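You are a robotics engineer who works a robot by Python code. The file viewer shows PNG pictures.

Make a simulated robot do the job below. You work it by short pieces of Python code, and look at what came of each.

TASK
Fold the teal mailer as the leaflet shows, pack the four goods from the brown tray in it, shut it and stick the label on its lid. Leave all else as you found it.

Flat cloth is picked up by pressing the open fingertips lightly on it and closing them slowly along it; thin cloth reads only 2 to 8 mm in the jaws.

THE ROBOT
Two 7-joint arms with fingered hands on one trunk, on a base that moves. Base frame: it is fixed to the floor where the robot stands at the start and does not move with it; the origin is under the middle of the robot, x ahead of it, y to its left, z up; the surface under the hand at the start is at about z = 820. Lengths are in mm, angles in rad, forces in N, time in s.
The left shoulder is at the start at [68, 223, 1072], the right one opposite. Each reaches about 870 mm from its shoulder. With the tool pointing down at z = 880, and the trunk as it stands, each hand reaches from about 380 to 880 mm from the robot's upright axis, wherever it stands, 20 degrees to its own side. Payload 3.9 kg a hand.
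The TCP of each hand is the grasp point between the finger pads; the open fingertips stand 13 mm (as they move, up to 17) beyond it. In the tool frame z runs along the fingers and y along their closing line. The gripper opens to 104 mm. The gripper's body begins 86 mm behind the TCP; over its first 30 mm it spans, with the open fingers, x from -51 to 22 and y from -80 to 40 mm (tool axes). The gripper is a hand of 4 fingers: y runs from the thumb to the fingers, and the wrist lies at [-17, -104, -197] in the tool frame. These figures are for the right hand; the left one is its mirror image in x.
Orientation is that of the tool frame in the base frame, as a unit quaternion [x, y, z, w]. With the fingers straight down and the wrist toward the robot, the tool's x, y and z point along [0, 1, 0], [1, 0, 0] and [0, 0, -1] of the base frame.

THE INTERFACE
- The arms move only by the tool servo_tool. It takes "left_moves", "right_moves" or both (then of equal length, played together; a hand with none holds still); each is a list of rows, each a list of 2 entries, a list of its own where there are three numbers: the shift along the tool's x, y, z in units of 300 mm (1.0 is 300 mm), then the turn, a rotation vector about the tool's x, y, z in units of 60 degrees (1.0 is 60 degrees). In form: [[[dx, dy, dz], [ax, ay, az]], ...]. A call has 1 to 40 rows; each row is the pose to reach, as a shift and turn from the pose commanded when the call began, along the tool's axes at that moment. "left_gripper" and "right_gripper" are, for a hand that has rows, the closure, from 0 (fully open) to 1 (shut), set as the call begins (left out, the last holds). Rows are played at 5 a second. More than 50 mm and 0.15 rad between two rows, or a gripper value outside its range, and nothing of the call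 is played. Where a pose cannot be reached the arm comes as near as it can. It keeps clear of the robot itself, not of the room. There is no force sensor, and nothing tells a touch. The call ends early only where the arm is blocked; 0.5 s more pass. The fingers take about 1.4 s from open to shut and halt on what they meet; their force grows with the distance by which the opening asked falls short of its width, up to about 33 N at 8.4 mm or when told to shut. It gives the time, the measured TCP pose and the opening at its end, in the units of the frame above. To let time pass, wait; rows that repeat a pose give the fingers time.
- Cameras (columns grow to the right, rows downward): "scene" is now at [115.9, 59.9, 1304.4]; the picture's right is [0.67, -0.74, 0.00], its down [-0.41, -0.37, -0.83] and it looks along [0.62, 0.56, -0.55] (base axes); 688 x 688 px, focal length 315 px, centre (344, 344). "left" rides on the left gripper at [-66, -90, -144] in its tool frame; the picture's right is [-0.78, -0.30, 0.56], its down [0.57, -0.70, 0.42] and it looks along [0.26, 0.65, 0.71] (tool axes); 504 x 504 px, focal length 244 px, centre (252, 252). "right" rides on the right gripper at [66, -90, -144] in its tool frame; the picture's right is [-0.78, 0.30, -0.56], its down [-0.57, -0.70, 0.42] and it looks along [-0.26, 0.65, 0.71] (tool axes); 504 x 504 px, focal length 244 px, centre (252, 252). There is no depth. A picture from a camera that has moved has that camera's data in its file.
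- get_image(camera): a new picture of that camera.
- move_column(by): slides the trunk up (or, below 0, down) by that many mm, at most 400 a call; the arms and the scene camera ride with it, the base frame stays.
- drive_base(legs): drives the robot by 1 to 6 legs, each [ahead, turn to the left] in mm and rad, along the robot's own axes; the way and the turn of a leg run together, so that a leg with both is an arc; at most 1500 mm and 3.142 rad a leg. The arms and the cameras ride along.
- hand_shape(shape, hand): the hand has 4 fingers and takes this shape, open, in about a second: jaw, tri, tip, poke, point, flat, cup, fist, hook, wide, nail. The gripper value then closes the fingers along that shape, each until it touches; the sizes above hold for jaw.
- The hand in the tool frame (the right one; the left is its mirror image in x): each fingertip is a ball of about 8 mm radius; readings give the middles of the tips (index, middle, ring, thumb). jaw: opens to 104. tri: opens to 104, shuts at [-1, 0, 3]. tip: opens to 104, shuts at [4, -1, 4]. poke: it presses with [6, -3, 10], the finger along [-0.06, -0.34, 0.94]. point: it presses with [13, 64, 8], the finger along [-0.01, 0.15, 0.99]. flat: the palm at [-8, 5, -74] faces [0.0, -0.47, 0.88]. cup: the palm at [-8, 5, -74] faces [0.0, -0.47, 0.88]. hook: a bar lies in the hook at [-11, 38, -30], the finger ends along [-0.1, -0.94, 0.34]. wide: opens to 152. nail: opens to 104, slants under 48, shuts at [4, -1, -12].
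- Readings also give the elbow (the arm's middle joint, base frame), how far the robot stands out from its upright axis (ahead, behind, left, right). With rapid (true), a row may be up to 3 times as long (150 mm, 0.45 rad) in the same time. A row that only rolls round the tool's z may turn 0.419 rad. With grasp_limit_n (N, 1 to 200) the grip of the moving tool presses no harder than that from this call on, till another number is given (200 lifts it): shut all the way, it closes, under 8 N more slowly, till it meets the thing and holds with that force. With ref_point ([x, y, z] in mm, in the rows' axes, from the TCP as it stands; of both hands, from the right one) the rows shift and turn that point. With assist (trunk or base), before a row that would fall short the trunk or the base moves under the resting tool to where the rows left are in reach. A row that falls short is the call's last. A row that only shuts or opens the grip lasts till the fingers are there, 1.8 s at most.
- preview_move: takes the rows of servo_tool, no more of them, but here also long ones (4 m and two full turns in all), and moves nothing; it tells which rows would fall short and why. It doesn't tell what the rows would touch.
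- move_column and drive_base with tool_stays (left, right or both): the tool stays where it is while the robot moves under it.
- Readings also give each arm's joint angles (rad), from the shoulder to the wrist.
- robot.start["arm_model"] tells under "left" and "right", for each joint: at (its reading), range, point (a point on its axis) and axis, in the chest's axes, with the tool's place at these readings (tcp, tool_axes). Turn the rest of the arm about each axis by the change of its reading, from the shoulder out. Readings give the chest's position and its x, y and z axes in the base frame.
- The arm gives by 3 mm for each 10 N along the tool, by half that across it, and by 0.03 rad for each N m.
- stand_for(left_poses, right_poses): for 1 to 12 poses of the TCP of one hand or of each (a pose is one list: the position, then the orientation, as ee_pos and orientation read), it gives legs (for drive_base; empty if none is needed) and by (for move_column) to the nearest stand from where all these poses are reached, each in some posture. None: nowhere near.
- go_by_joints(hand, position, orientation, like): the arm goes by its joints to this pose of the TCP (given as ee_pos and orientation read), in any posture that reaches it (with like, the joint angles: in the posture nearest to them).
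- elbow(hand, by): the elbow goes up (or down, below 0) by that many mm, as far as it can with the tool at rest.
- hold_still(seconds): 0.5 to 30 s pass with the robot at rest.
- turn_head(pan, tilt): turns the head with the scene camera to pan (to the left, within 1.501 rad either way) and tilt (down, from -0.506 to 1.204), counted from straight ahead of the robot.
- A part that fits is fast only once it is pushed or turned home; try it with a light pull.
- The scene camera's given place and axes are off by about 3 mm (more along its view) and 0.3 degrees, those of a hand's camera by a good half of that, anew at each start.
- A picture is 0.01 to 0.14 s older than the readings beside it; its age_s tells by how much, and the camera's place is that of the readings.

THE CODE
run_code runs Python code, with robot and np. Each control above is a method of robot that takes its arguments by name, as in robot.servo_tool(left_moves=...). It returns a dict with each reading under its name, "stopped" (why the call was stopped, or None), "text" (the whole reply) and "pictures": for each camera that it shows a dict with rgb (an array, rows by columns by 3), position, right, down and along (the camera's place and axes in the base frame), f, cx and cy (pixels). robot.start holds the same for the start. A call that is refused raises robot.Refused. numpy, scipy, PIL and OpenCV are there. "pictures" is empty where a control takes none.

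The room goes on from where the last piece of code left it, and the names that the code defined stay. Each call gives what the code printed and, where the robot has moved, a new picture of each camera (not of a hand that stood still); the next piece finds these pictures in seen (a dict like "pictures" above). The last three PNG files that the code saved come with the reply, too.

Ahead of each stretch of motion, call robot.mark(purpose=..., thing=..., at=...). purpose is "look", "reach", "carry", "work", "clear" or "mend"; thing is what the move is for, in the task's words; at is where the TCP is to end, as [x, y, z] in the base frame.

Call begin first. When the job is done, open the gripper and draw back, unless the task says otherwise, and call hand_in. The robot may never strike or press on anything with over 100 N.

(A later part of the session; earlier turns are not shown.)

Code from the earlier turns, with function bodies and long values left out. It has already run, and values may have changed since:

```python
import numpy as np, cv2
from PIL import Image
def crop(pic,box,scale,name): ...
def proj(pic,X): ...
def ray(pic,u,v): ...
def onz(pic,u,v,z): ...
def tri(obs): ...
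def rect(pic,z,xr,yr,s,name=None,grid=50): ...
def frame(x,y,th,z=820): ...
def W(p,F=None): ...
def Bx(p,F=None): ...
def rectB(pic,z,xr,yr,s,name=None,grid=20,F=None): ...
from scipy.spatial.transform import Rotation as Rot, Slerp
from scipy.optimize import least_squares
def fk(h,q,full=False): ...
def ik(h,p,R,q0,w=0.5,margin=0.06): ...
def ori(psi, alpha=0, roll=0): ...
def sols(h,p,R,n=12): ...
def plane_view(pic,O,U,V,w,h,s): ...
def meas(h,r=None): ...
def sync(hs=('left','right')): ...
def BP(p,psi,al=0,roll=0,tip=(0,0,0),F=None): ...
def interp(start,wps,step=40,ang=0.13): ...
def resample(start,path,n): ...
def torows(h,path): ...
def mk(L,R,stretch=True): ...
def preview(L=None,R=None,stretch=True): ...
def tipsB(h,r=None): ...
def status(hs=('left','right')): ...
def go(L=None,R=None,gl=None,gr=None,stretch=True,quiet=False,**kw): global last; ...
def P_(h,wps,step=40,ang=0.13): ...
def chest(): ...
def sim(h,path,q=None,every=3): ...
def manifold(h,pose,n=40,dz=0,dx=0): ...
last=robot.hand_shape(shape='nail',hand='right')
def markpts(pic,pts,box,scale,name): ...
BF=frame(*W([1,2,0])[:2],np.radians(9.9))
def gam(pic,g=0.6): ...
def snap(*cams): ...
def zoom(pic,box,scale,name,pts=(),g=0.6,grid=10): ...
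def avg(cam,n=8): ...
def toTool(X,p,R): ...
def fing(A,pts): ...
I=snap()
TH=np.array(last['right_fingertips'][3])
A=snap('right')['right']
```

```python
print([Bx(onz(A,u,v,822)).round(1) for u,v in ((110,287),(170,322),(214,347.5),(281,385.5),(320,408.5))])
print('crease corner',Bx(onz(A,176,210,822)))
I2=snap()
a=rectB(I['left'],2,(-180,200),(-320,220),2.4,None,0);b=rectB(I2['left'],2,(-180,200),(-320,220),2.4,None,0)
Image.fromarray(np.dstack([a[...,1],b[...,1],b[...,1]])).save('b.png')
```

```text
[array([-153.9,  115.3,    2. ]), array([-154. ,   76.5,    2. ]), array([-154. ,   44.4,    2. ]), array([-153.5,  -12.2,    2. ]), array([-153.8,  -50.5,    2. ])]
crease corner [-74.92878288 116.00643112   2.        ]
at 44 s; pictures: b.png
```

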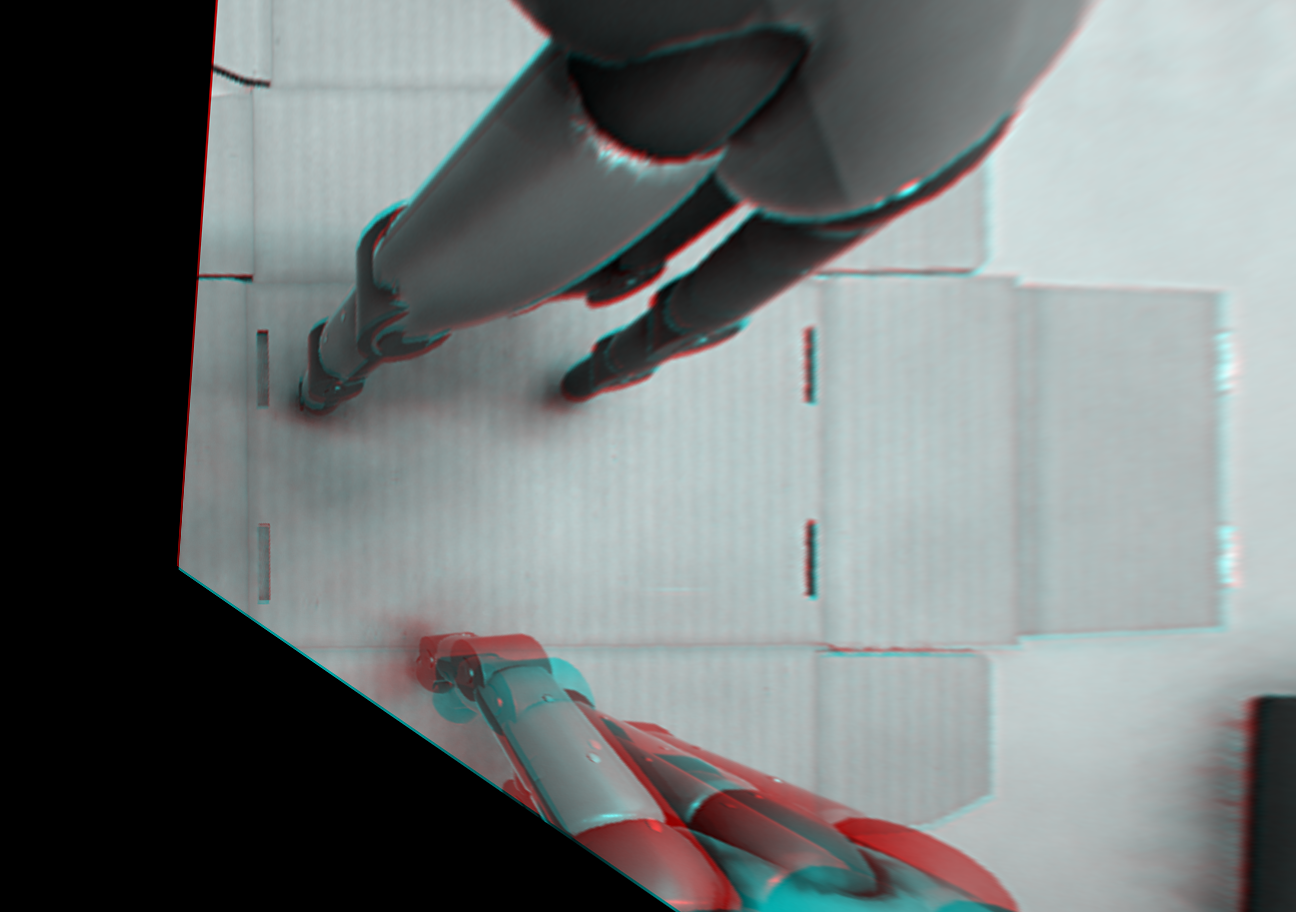

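```python
robot.mark(purpose='work',thing="the mailer's front wall",at=BP((-148,35,24),0,8,tip=TH)[0].round().tolist())
go(None,P_('right',[BP((-147,35,9),0,7,tip=TH),BP((-148.5,35,14),0,8,tip=TH),BP((-147.5,35,24),0,8,tip=TH)],step=2.5))
A=snap('right')['right']
zoom(A,(0,130,320,420),4,'c.png',W(tipsB('right')))
print(last['left_ee_pos'],last['chest axes'])
```

```text
right tcpB [-109.3   35.2   25.2] errB [-1.1  1.3  1.1] rot [-0.002 -0.001 -0.003] w 60.4 q [1.478, 0.515, -1.522, 2.11, -2.484, 1.588, -1.251] elbowB [-148. -289.  323.]
   tipsB [[-73.6, 44.7, 33.5], [-119.6, 24.6, 70.9], [-124.2, 5.6, 78.7], [-147.8, 35.3, 24.9]] tool [[9.5, 36.5, -3.2], [-10.7, -3.8, -46.7], [-29.8, -7.2, -55.0], [0.0, -38.1, -5.1]]
[726.6, 485.1, 833.0] [[0.9963, 0.0865, 0.0006], [-0.0865, 0.9963, 0.0], [-0.0006, 0.0, 1.0]]
at 47 s; pictures: scene, right, c.png
```

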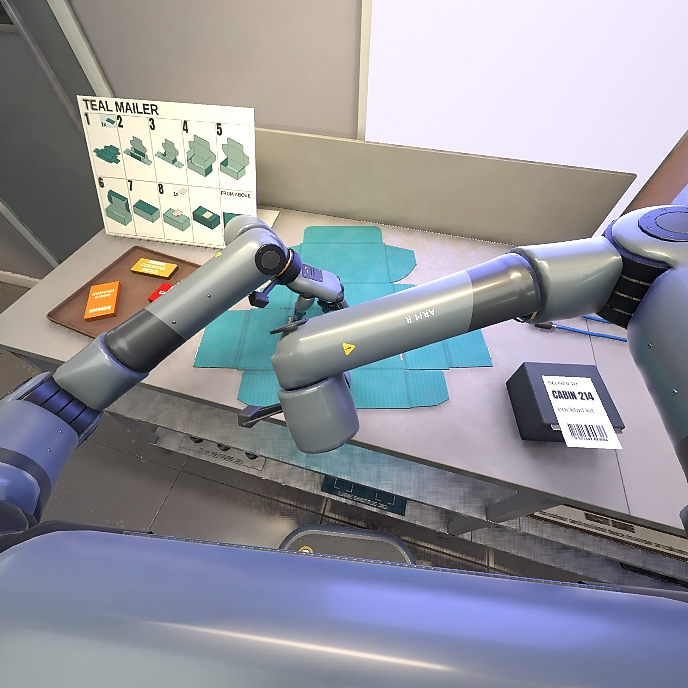

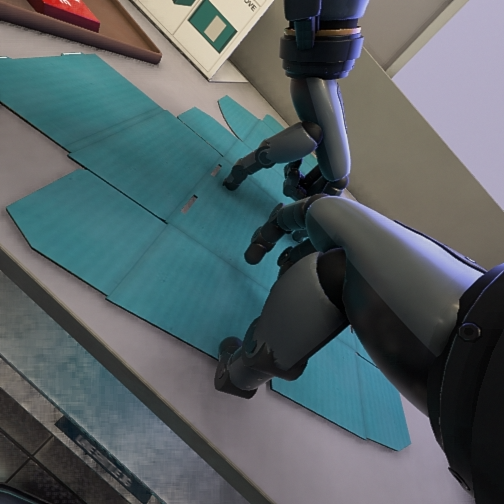

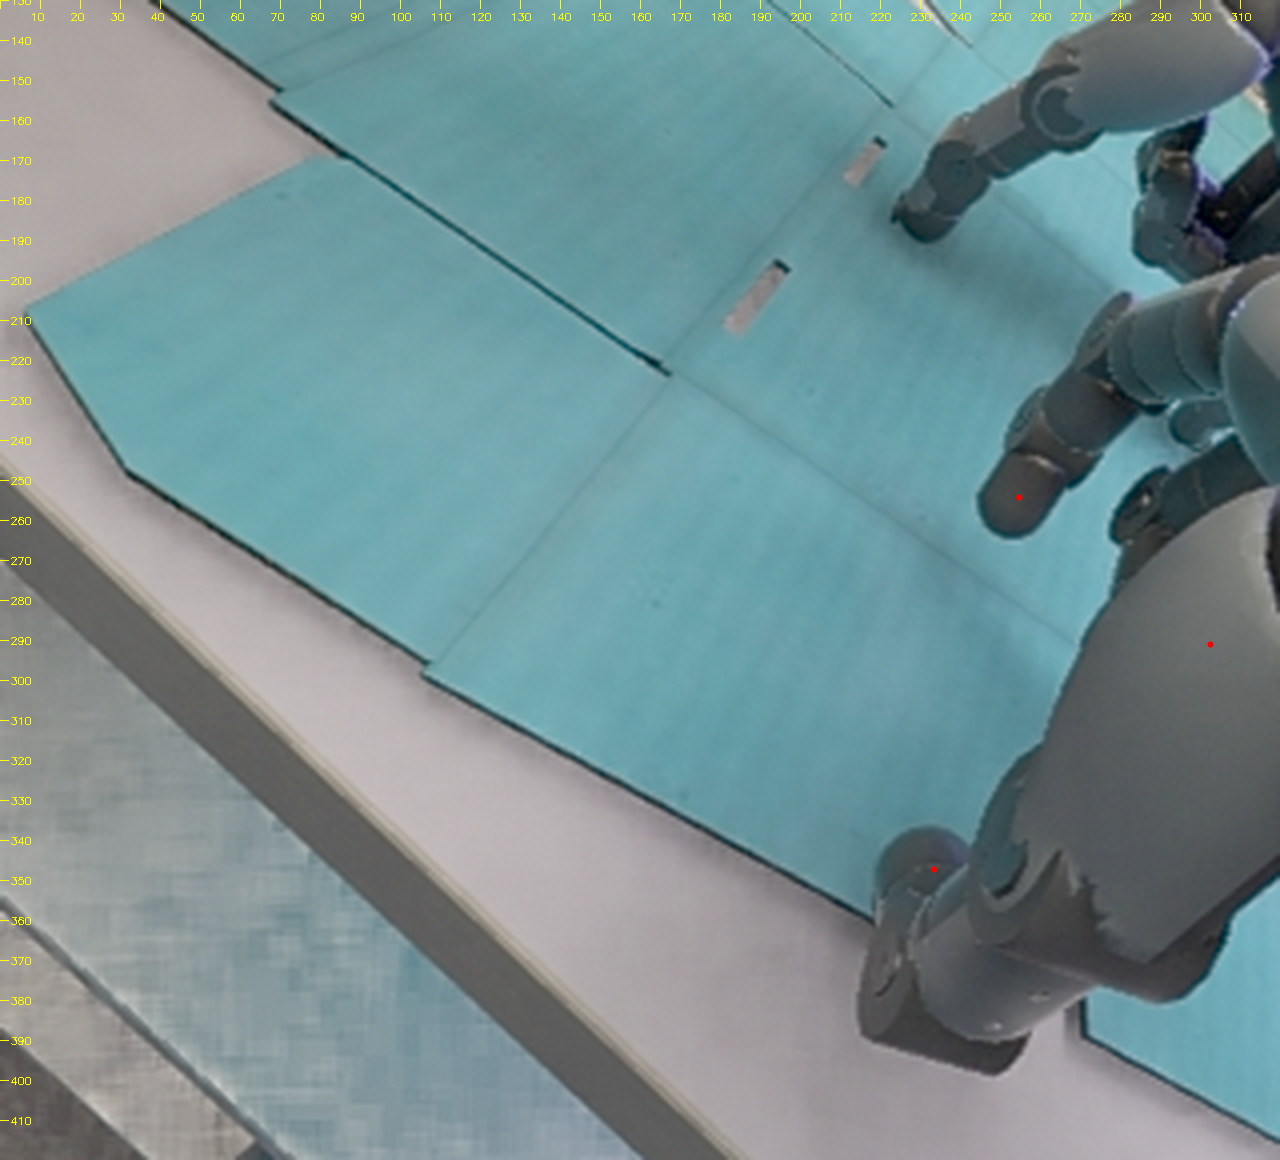

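```python
print([Bx(onz(A,u,v,822)).round(1) for u,v in ((105.5,298.5),(170,332.5),(217,359),(271,388),(320,414))])
print('crease corner',Bx(onz(A,167.5,223,822)))
I3=snap()
rectB(I3['right'],2,(-220,100),(-220,320),2.4,'a.png',10)
rectB(I3['left'],2,(-180,200),(-320,220),2.4,'b.png',10)
status()
```

```text
[array([-149.4,  113.3,    2. ]), array([-148.3,   70.3,    2. ]), array([-148.5,   33.5,    2. ]), array([-147.7,  -14.7,    2. ]), array([-146.7,  -65.9,    2. ])]
crease corner [-70.1546903  114.49939369   2.        ]
left tcpB [44.  32.1 13. ] errB [ 2.  -0.9  3.5] rot [-0.003 -0.003  0.005] w 86.0 q [0.552, 0.735, -0.571, 1.89, 1.272, -1.264, -0.51] elbowB [-229.  360.  149.]
   tipsB [[40.6, -17.8, 9.2], [54.3, 38.0, 59.1], [72.5, 44.6, 67.0], [35.0, 86.7, 10.5]] tool [[-10.6, 48.8, 4.8], [11.1, -3.4, -46.1], [30.1, -7.1, -54.1], [-1.1, -55.4, 1.4]]
right tcpB [-109.3   35.2   25.2] errB [-1.1  1.3  1.1] rot [-0.002 -0.001 -0.003] w 60.4 q [1.478, 0.515, -1.522, 2.11, -2.484, 1.588, -1.251] elbowB [-148. -289.  323.]
   tipsB [[-73.6, 44.7, 33.5], [-119.6, 24.6, 70.9], [-124.2, 5.6, 78.7], [-147.8, 35.3, 24.9]] tool [[9.5, 36.5, -3.2], [-10.7, -3.8, -46.7], [-29.8, -7.2, -55.0], [0.0, -38.1, -5.1]]
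at 49 s; pictures: a.png, b.png
```

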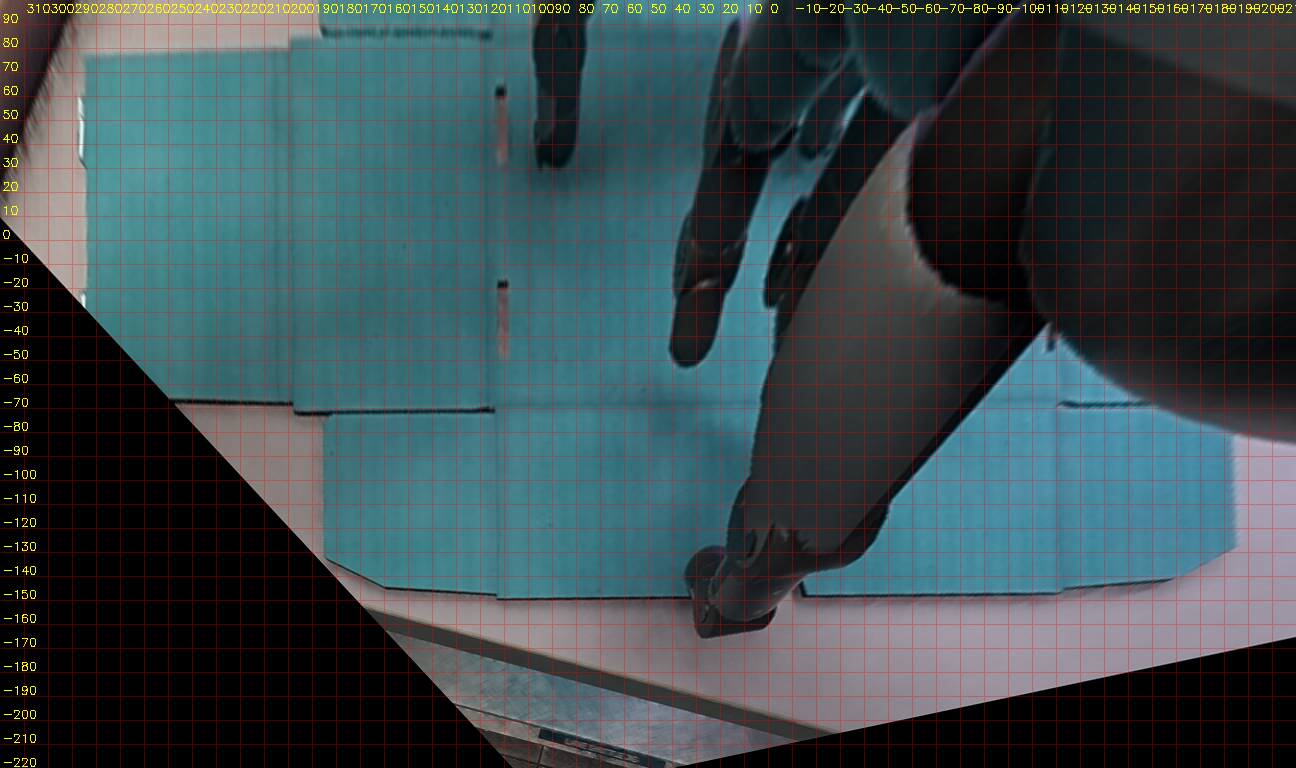

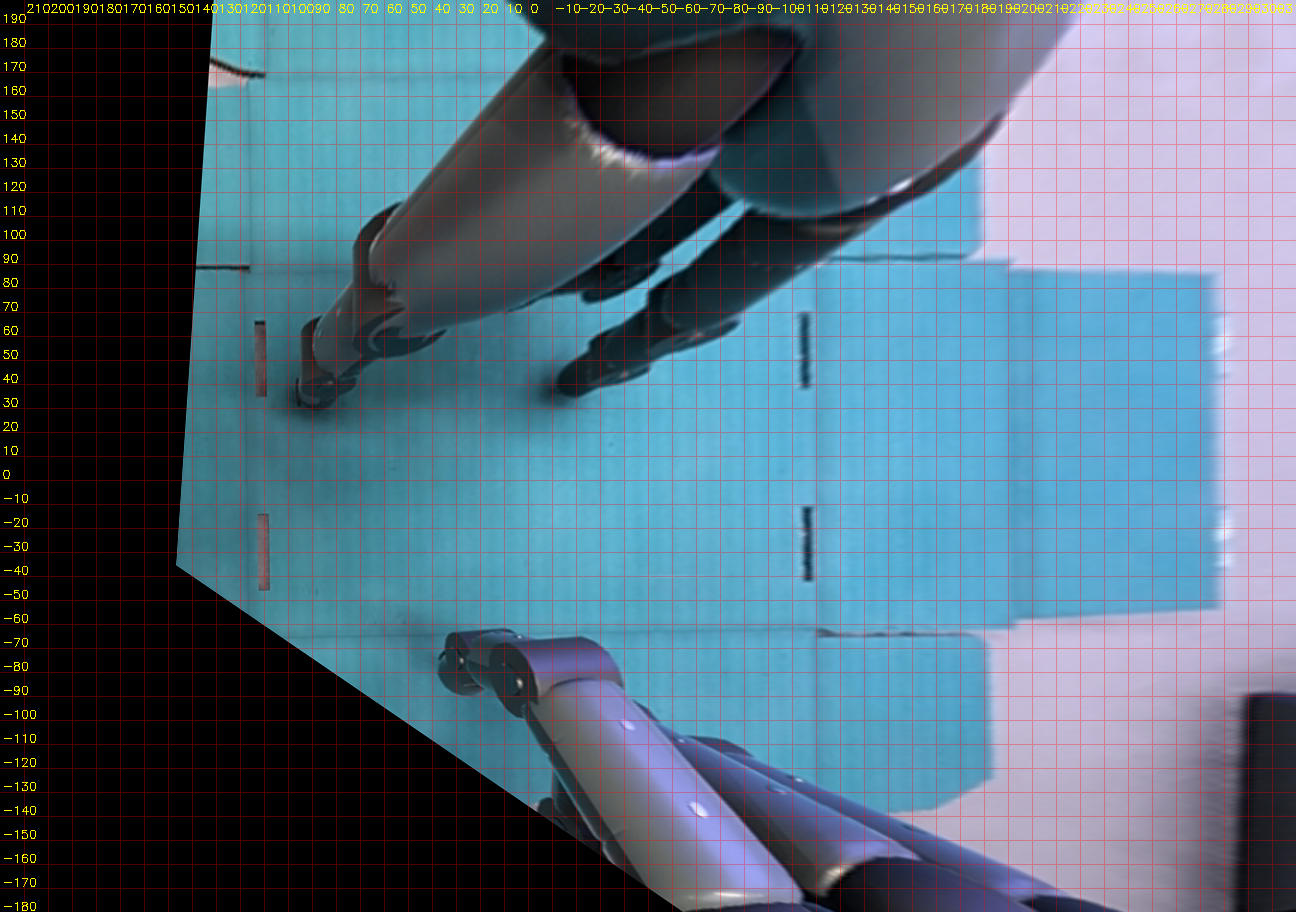

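```python
robot.mark(purpose='mend',thing="the mailer's front wall",at=BP((-147,35,7),0,17,tip=TH)[0].round().tolist())
go(None,P_('right',[BP((-162,35,17),1,17,tip=TH)],step=6),gr=0.46)
TH=np.array(last['right_fingertips'][3])
go(None,P_('right',[BP((-162,35,7),1,17,tip=TH),BP((-146,35,7),1,17,tip=TH)],step=3.5))
A=snap('right')['right']
zoom(A,(0,130,320,420),4,'c.png',W(tipsB('right')))
```

```text
right tcpB [-124.4   35.    23. ] errB [-1.2  0.4 -0.2] rot [ 0.002 -0.001 -0.001] w 55.8 q [1.536, 0.424, -1.634, 2.182, -2.632, 1.707, -1.084] elbowB [-142. -264.  330.]
   tipsB [[-92.2, 45.7, 38.6], [-142.0, 23.9, 66.3], [-146.9, 4.8, 73.4], [-161.1, 33.5, 19.1]] tool [[10.2, 35.5, -5.4], [-10.8, -4.3, -46.6], [-29.8, -7.2, -55.0], [-0.9, -36.2, -7.1]]
right tcpB [-114.4   38.1   13.2] errB [-5.1  1.6  2.4] rot [0.002 0.01  0.001] w 56.0 q [1.644, 0.386, -1.719, 2.119, -2.562, 1.606, -0.998] elbowB [-141. -242.  356.]
   tipsB [[-82.1, 48.9, 28.4], [-131.5, 26.9, 56.7], [-136.3, 7.8, 63.8], [-152.9, 37.3, 9.7]] tool [[10.2, 35.5, -5.4], [-10.8, -4.3, -46.6], [-29.8, -7.2, -55.0], [-0.2, -37.9, -7.5]]
at 53 s; pictures: scene, right, c.png
```

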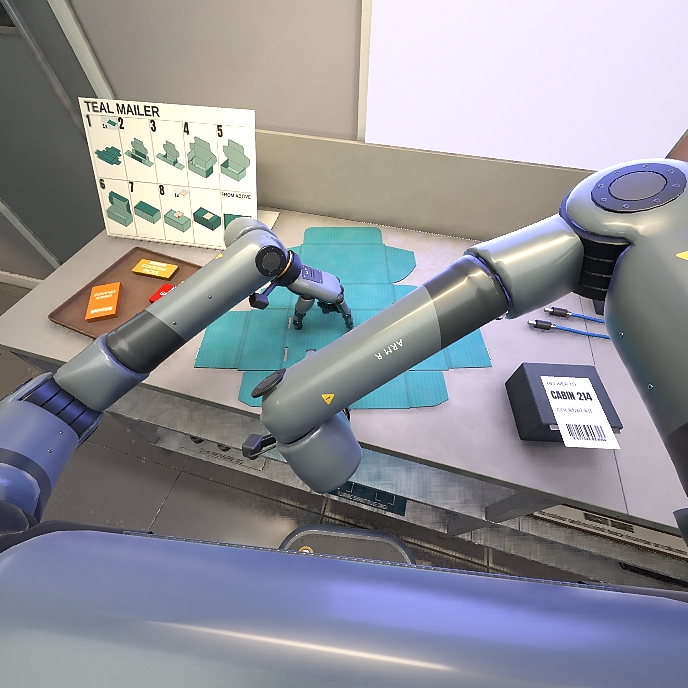

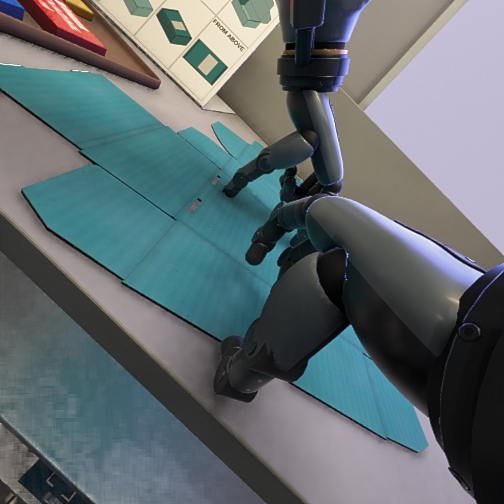

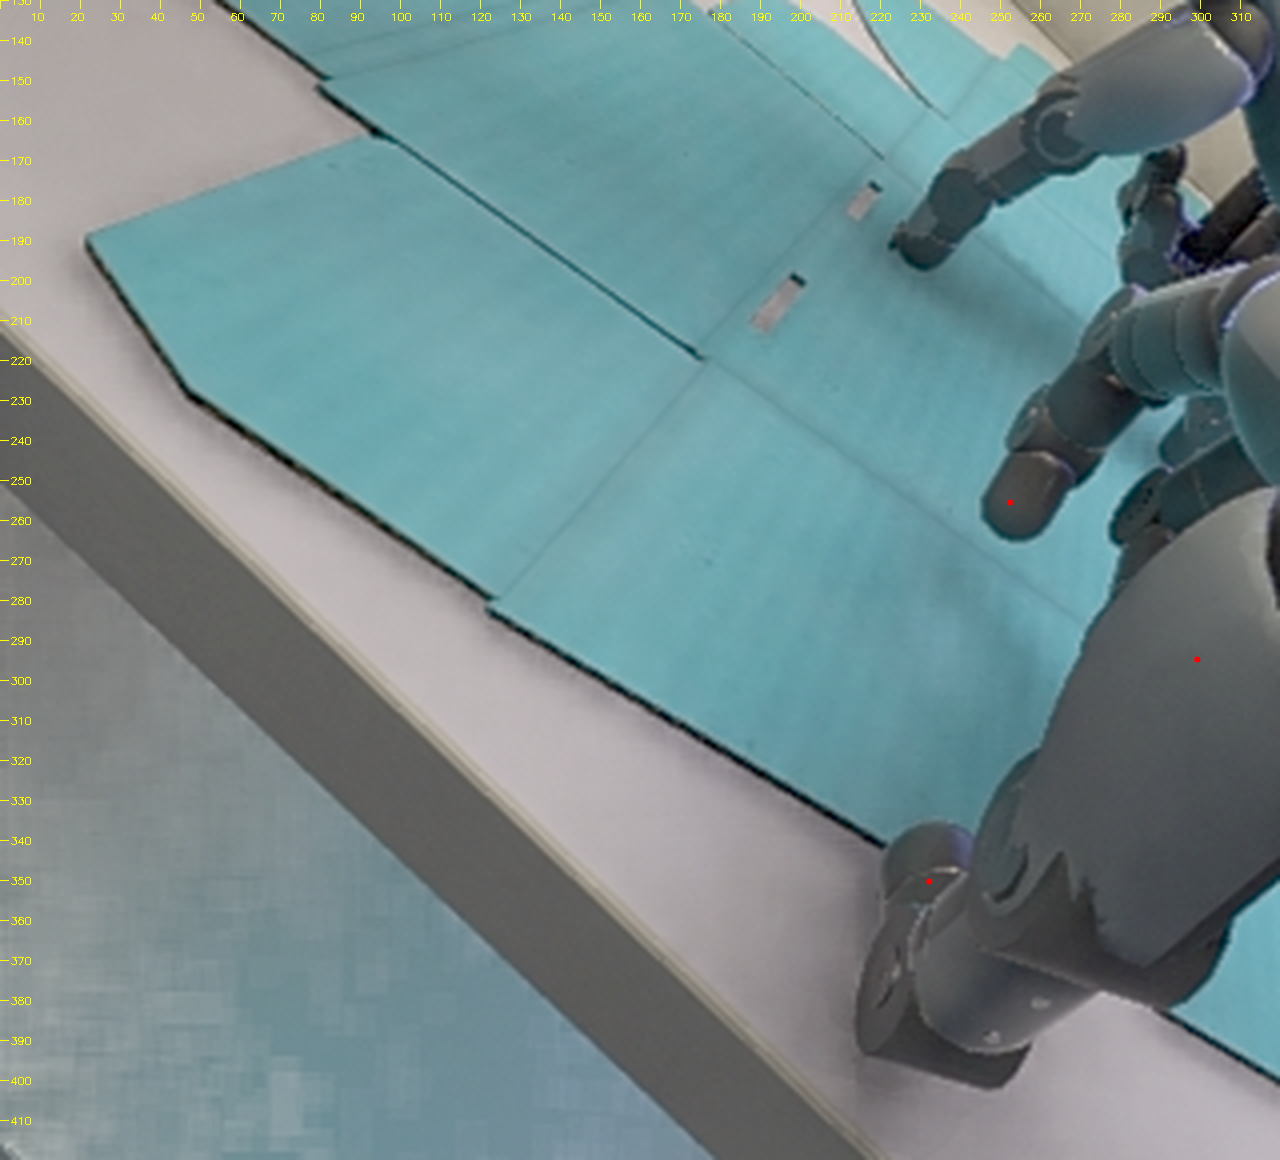

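```python
robot.mark(purpose='work',thing="the mailer's front wall",at=BP((-145,35,22),1,25,tip=TH)[0].round().tolist())
pR=P_('right',[BP((-147,35,10),1,20,tip=TH),BP((-146.5,35,15),1,24,tip=TH),BP((-145,35,22),1,26,tip=TH)],step=2.5)
preview(None,pR)
go(None,pR)
A=snap('right')['right']
zoom(A,(0,130,320,420),4,'c.png',W(tipsB('right')))
status(['left'])
```

```text
every row is in reach
right fingertips at the last pose, as now bent (base frame): [[601.0, 478.0, 873.0], [553.0, 448.0, 891.0], [550.0, 428.0, 897.0], [537.0, 456.0, 842.0]]
right tcpB [-109.7   36.7   31.3] errB [-0.3  0.2 -0.2] rot [ 0.004 -0.004 -0.002] w 56.2 q [1.913, 0.211, -1.862, 2.119, -2.489, 1.646, -0.709] elbowB [-157. -174.  419.]
   tipsB [[-80.4, 47.3, 51.9], [-133.9, 25.4, 71.2], [-140.0, 6.2, 77.3], [-145.7, 36.1, 22.6]] tool [[10.2, 35.5, -5.4], [-10.8, -4.3, -46.6], [-29.8, -7.2, -55.0], [-0.1, -36.2, -8.1]]
left tcpB [44.7 33.7 12.9] errB [2.7 0.7 3.4] rot [-0.003 -0.003  0.005] w 86.6 q [0.55, 0.733, -0.574, 1.885, 1.271, -1.26, -0.517] elbowB [-228.  361.  148.]
   tipsB [[41.3, -16.2, 9.1], [54.9, 39.6, 59.0], [73.2, 46.2, 66.9], [37.1, 88.9, 9.9]] tool [[-10.6, 48.8, 4.8], [11.1, -3.4, -46.1], [30.1, -7.1, -54.1], [0.4, -55.8, 1.8]]
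at 56 s; pictures: scene, right, c.png
```

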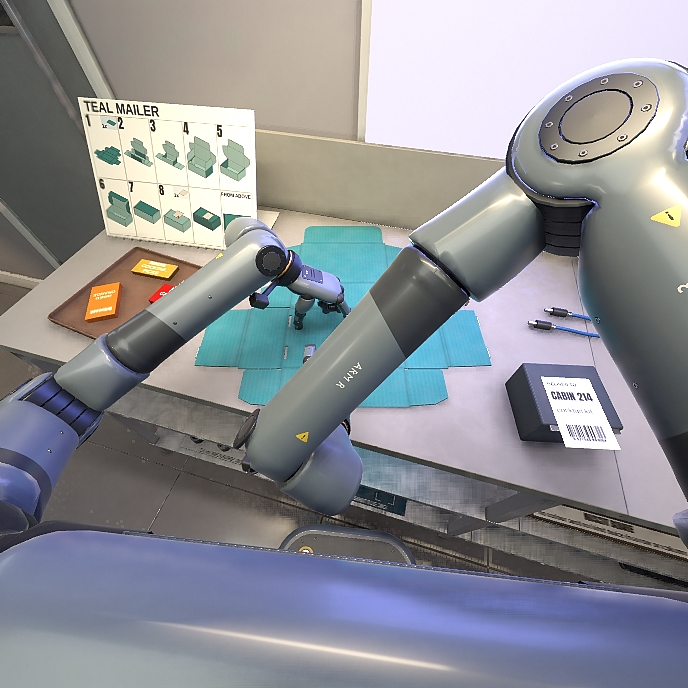

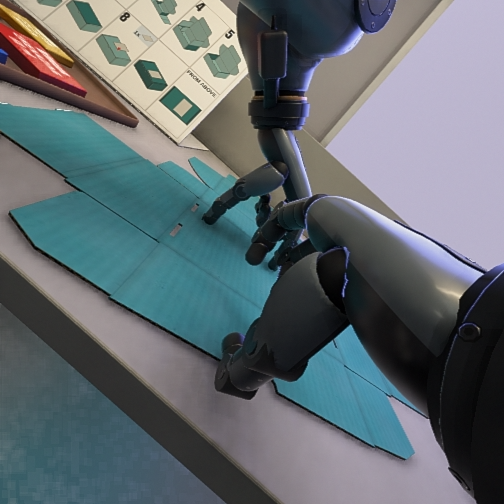

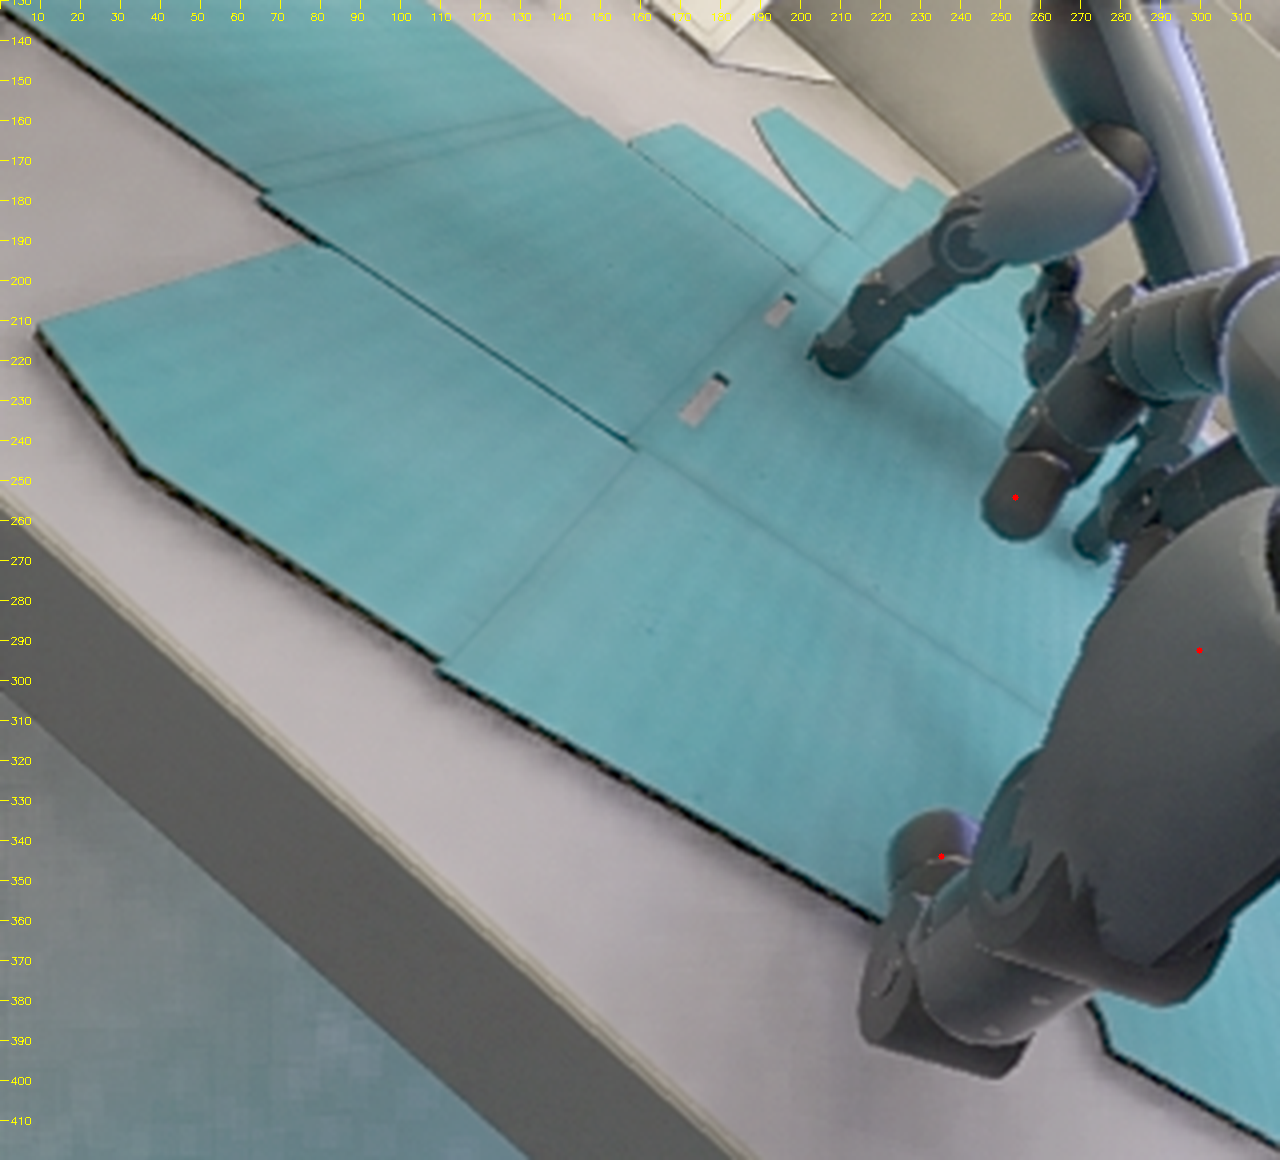

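```python
def Tm(R=np.eye(3),t=(0,0,0)):
    T=np.eye(4);T[:3,:3]=R;T[:3,3]=t;return T
def Rz(a):return Rot.from_euler('z',a,degrees=True).as_matrix()
def Ry(a):return Rot.from_euler('y',a,degrees=True).as_matrix()
def Rx(a):return Rot.from_euler('x',a,degrees=True).as_matrix()
def child(T,at,head,ang): return T@Tm(Rz(head)@Ry(-ang),(at[0],at[1],0))
ST=dict(x=0,y=0,th=0,fw=0,bw=0,feL=0,feR=0,beL=0,beR=0,lid=0,tuck=0,dL=0,dR=0,sL=0,sR=0,s1L=0,s1R=0,s2L=0,s2R=0,z=0,rx=0,ry=0)
ear=[(0,2),(70,2),(72.5,5),(72.5,62),(49,75.5),(0,79)]
dust=[(0,2),(14,4),(28,10),(44,22),(58,40),(72.5,62),(72.5,117),(0,141)]
def panels(S,F=None):
    F=BF if F is None else F
    T0=F@Tm(Rz(S['th'])@Ry(S['ry'])@Rx(S['rx']),(S['x'],S['y'],1+S['z']));o={}
    o['base']=(T0,[(-77,-119.5),(77,-119.5),(77,119.5),(-77,119.5)])
    for sy in(1,-1):
        for sx in (1,-1): o[f'slot{sx}{sy}']=(T0,[(sx*25,sy*112.5),(sx*56,sy*112.5),(sx*56,sy*117),(sx*25,sy*117)])
    Tf=child(T0,(-77,0),180,S['fw']);o['fw']=(Tf,[(0,-117.5),(81,-117.5),(81,-11),(70,0),(81,11),(81,117.5),(0,117.5)])
    Tb=child(T0,(77,0),0,S['bw']);o['bw']=(Tb,[(0,-117.5),(81,-117.5),(81,117.5),(0,117.5)])
    Tl=child(Tb,(81,0),0,S['lid']);o['lid']=(Tl,[(0,-109.5),(149,-109.5),(149,109.5),(0,109.5)])
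    Tt=child(Tl,(149,0),0,S['tuck']);o['tuck']=(Tt,[(0,-104),(55,-104),(69,-98),(75,-85),(75,85),(69,98),(55,104),(0,104)])
    for s,n in((1,'L'),(-1,'R')):
        o['fe'+n]=(child(Tf,(0,-s*117.5),-s*90,S['fe'+n]),[(a,s*b) for a,b in ear])
        o['be'+n]=(child(Tb,(0,s*117.5),s*90,S['be'+n]),[(a,-s*b) for a,b in ear])
        o['d'+n]=(child(Tl,(0,s*109.5),s*90,S['d'+n]),[(a,-s*b) for a,b in dust])
        T1=child(T0,(0,s*119.5),s*90,S['s'+n]);o['s'+n]=(T1,[(0,-78),(82.5,-78),(82.5,78),(0,78)])
        T2=child(T1,(82.5,0),0,S['s1'+n]);o['s1'+n]=(T2,[(0,-74),(6,-74),(6,74),(0,74)])
        T3=child(T2,(6,0),0,S['s2'+n]);o['s2'+n]=(T3,[(0,-74),(79,-71),(79,71),(0,74)])
    return o
def ppt(S,nm,u,v,w=0):
    T=panels(S)[nm][0];return (T@[u,v,w,1])[:3]
def overlay(pic,S,box=None,scale=2,name=None,w=1,only=None,pts=()):
    box=box or (0,0,pic['rgb'].shape[1],pic['rgb'].shape[0])
    im=zoom(pic,box,scale,None,pts,0.75,20)
    for nm,(T,poly) in panels(S).items():
        if only and nm not in only: continue
        X=np.array([(T@[u,v,w,1])[:3] for u,v in poly])
        for a,b in zip(X,np.roll(X,-1,0)):
            seg=a+(b-a)*np.linspace(0,1,12)[:,None]
            ok=(seg-pic['position'])@pic['along']>15
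            uv=((proj(pic,seg[ok])-box[:2])*scale*16).astype(np.int32)
            if len(uv)>1: cv2.polylines(im,[uv],False,(255,60,0),1,cv2.LINE_AA,4)
    if name: Image.fromarray(im).save(name)
    return im
def fit(S,free,obs,w=1):
    S=dict(S)
    def f(x):
        S.update(zip(free,x));pn=panels(S)
        return np.concatenate([proj(o[0],(pn[o[1]][0]@[o[2][0],o[2][1],o[2][2] if len(o[2])>2 else w,1])[:3])-o[3] for o in obs])
    s=least_squares(f,[S[k] for k in free]);f(s.x)
    print({k:round(S[k],1) for k in free},'res',s.fun.round(1).tolist());return S
I=snap()
ST=fit(ST,['x','y','th','fw'],[(A,'feL',(72.5,62),(9.5,211)),(A,'fw',(81,-117.5),(109,297)),(A,'feL',(0,2),(159,242)),(A,'sL',(82.5,78),(65,179)),(A,'feR',(72.5,-62),(414,452)),(A,'sL',(0,-78),(200,199))])
overlay(I['right'],ST,None,2.4,'a.png');overlay(I['left'],ST,None,2.4,'b.png');overlay(I['scene'],ST,(170,200,520,440),3.5,'c.png')
```

```text
{'x': np.float64(14.9), 'y': np.float64(-3.9), 'th': np.float64(0.3), 'fw': np.float64(0.1)} res [0.2, -0.5, -0.1, 0.3, 0.4, 0.4, 0.6, 0.0, 0.0, 0.4, -1.7, -1.1]
at 58 s; pictures: a.png, b.png, c.png
```

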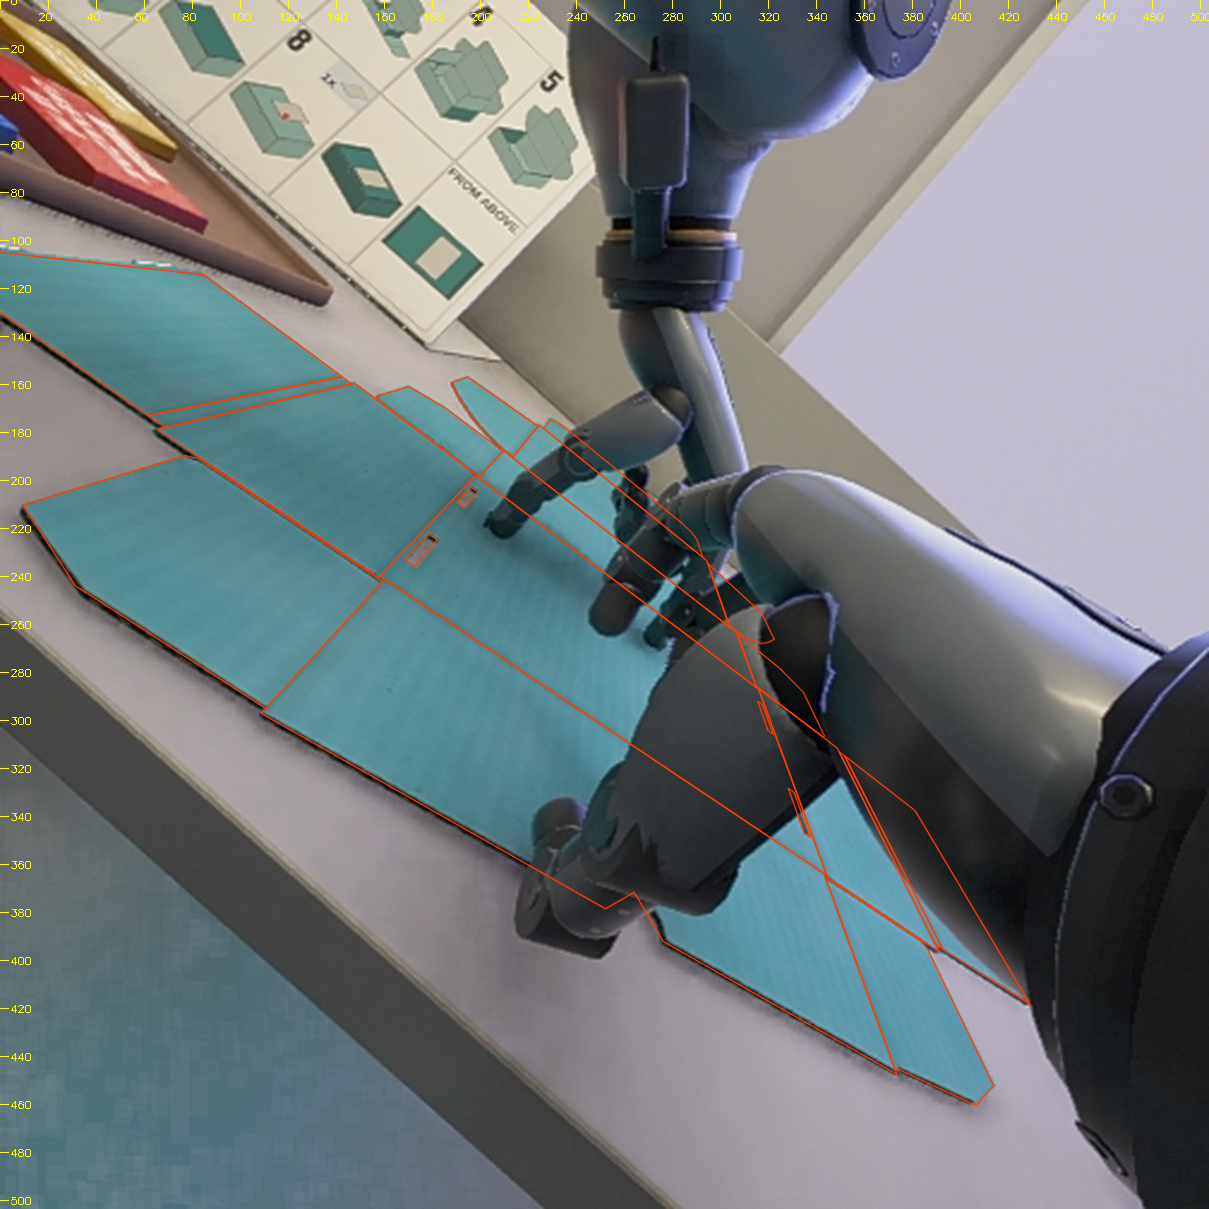

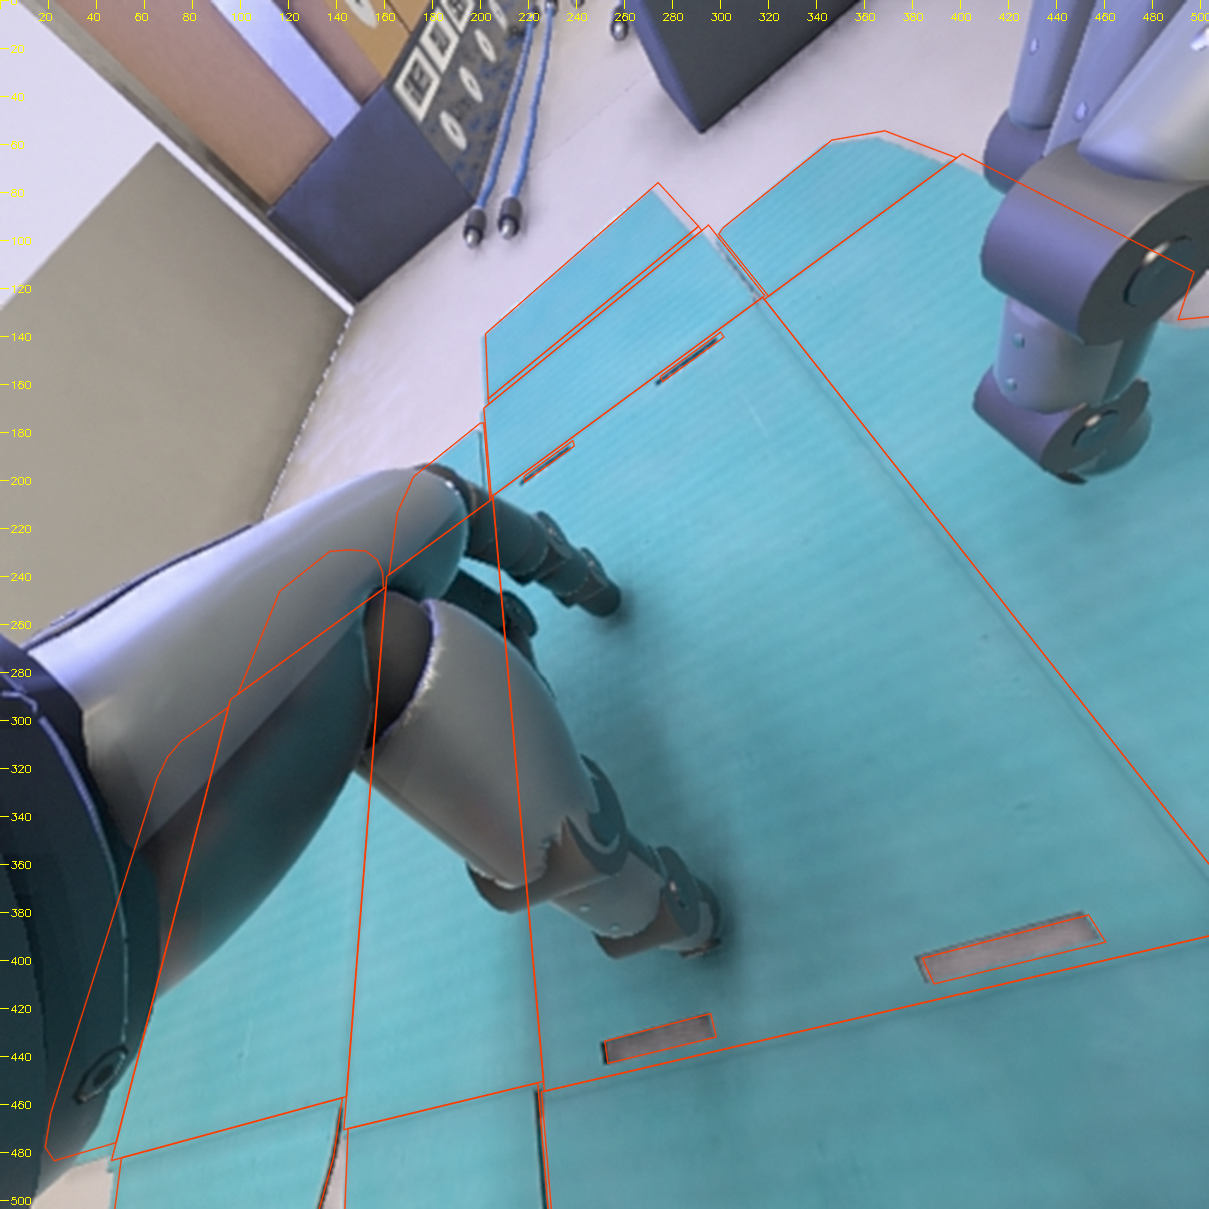

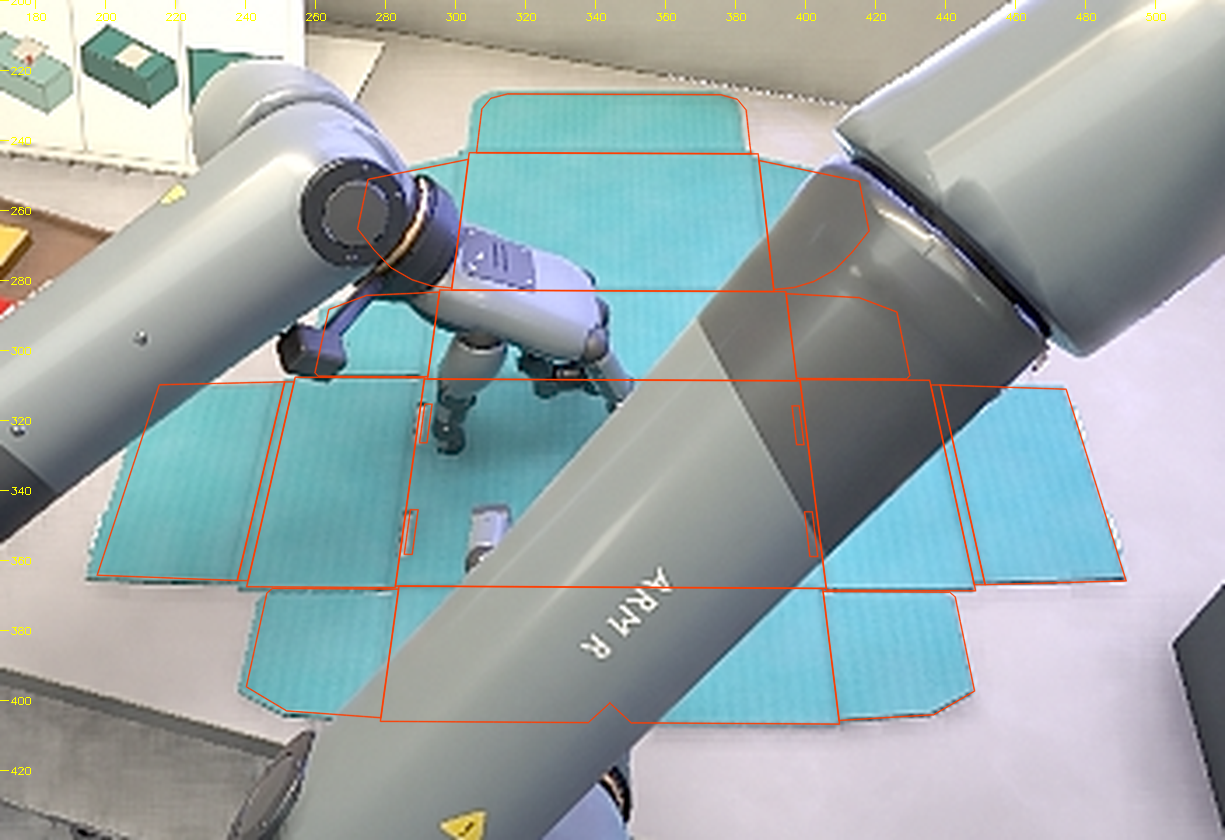

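```python
before=last
robot.mark(purpose='carry',thing='the teal mailer',at=(np.array(last['left_ee_pos'])-[114.6,10,0]).round().tolist())
last=robot.drive_base(legs=[[-115,0]])
print(last['text'])
```

```text
clock: 60.1
left_ee_pos: [608.5, 474.5, 833.1]
left_orientation: [0.987, 0.158, 0.0, 0.01]
left_grip_width: 85.8
left_shape: nail
left_fingertips: [[-10.3, 50.6, 4.2], [11.1, -3.4, -46.1], [30.1, -7.1, -54.1], [-2.0, -57.2, 0.6]]
left_joint angles: [0.548, 0.731, -0.574, 1.883, 1.274, -1.262, -0.513]
left_elbow: [287.2, 752.2, 971.1]
right_ee_pos: [458.9, 453.0, 851.9]
right_orientation: [0.622, 0.75, 0.175, 0.143]
right_grip_width: 56.2
right_shape: nail
right_fingertips: [[10.2, 35.5, -5.4], [-10.8, -4.3, -46.6], [-29.8, -7.2, -55.0], [-0.1, -36.2, -8.1]]
right_joint angles: [1.913, 0.213, -1.861, 2.119, -2.489, 1.648, -0.71]
right_elbow: [452.8, 240.5, 1238.5]
trunk travel left (down, up): [-595.0, 345.0]
robot x, y, heading: [78.3, 345.1, 0.085]
stands out: [592.0, 235.0, 467.0, 291.0]
chest position: [77.3, 344.8, 1142.7]
chest axes: [[0.9962, 0.0868, 0.0012], [-0.0868, 0.9962, -0.0002], [-0.0012, 0.0001, 1.0]]
head pan, tilt: [0.098, 0.949]
at 60 s; pictures: scene, right, left
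```

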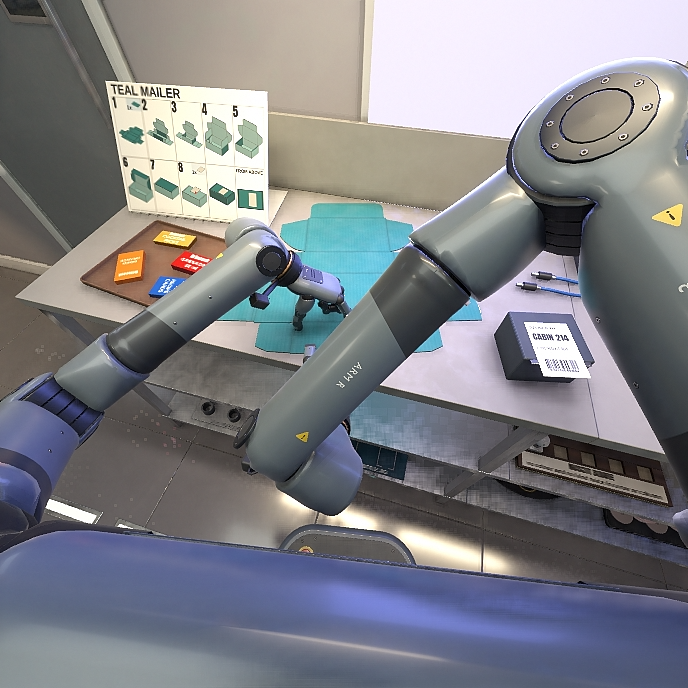

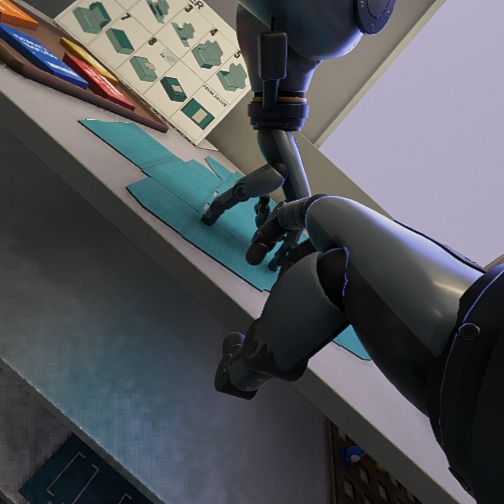

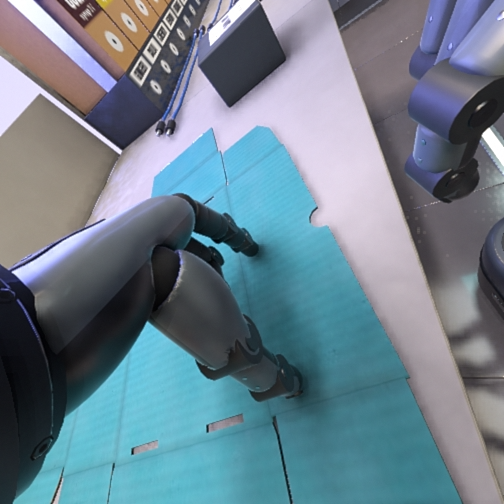

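```python
import re,ast
def cmdoff(h):
    t=robot.preview_move(**{h+'_moves':[[[0,0,0],[0,0,0]]]})['text']
    tips=np.array(ast.literal_eval(re.search(h+r' fingertips at the last pose[^:]*: (\[\[.*?\]\])',t).group(1)))
    return (tips-W(tipsB(h)))
for h in('left','right'): print(h,cmdoff(h).round(1))
sync();status()
```

```text
left [[-0.5  2.9 -0.9]
 [ 1.2  0.9 -0.1]
 [ 0.3  1.3 -1. ]
 [ 2.3  0.8 -1.4]]
right [[-1.  -0.4  0.6]
 [ 1.   0.3 -0.8]
 [ 0.7  0.1 -1. ]
 [ 0.5 -0.2 -0.2]]
left tcpB [-74.1  42.   13.1] errB [0. 0. 0.] rot [0. 0. 0.] w 85.8 q [0.548, 0.731, -0.574, 1.883, 1.274, -1.262, -0.513] elbowB [-343.  371.  151.]
   tipsB [[-77.0, -9.7, 9.9], [-63.6, 47.9, 59.1], [-45.4, 54.4, 67.0], [-84.4, 98.3, 11.4]] tool [[-10.3, 50.6, 4.2], [11.1, -3.4, -46.1], [30.1, -7.1, -54.1], [-2.0, -57.2, 0.6]]
right tcpB [-225.2   46.5   31.9] errB [0. 0. 0.] rot [0. 0. 0.] w 56.2 q [1.913, 0.213, -1.861, 2.119, -2.489, 1.648, -0.71] elbowB [-268. -162.  418.]
   tipsB [[-195.9, 57.1, 52.4], [-249.4, 35.3, 71.8], [-255.5, 16.1, 78.0], [-261.3, 45.9, 23.2]] tool [[10.2, 35.5, -5.4], [-10.8, -4.3, -46.6], [-29.8, -7.2, -55.0], [-0.1, -36.2, -8.1]]
at 62 s; pictures: scene
```

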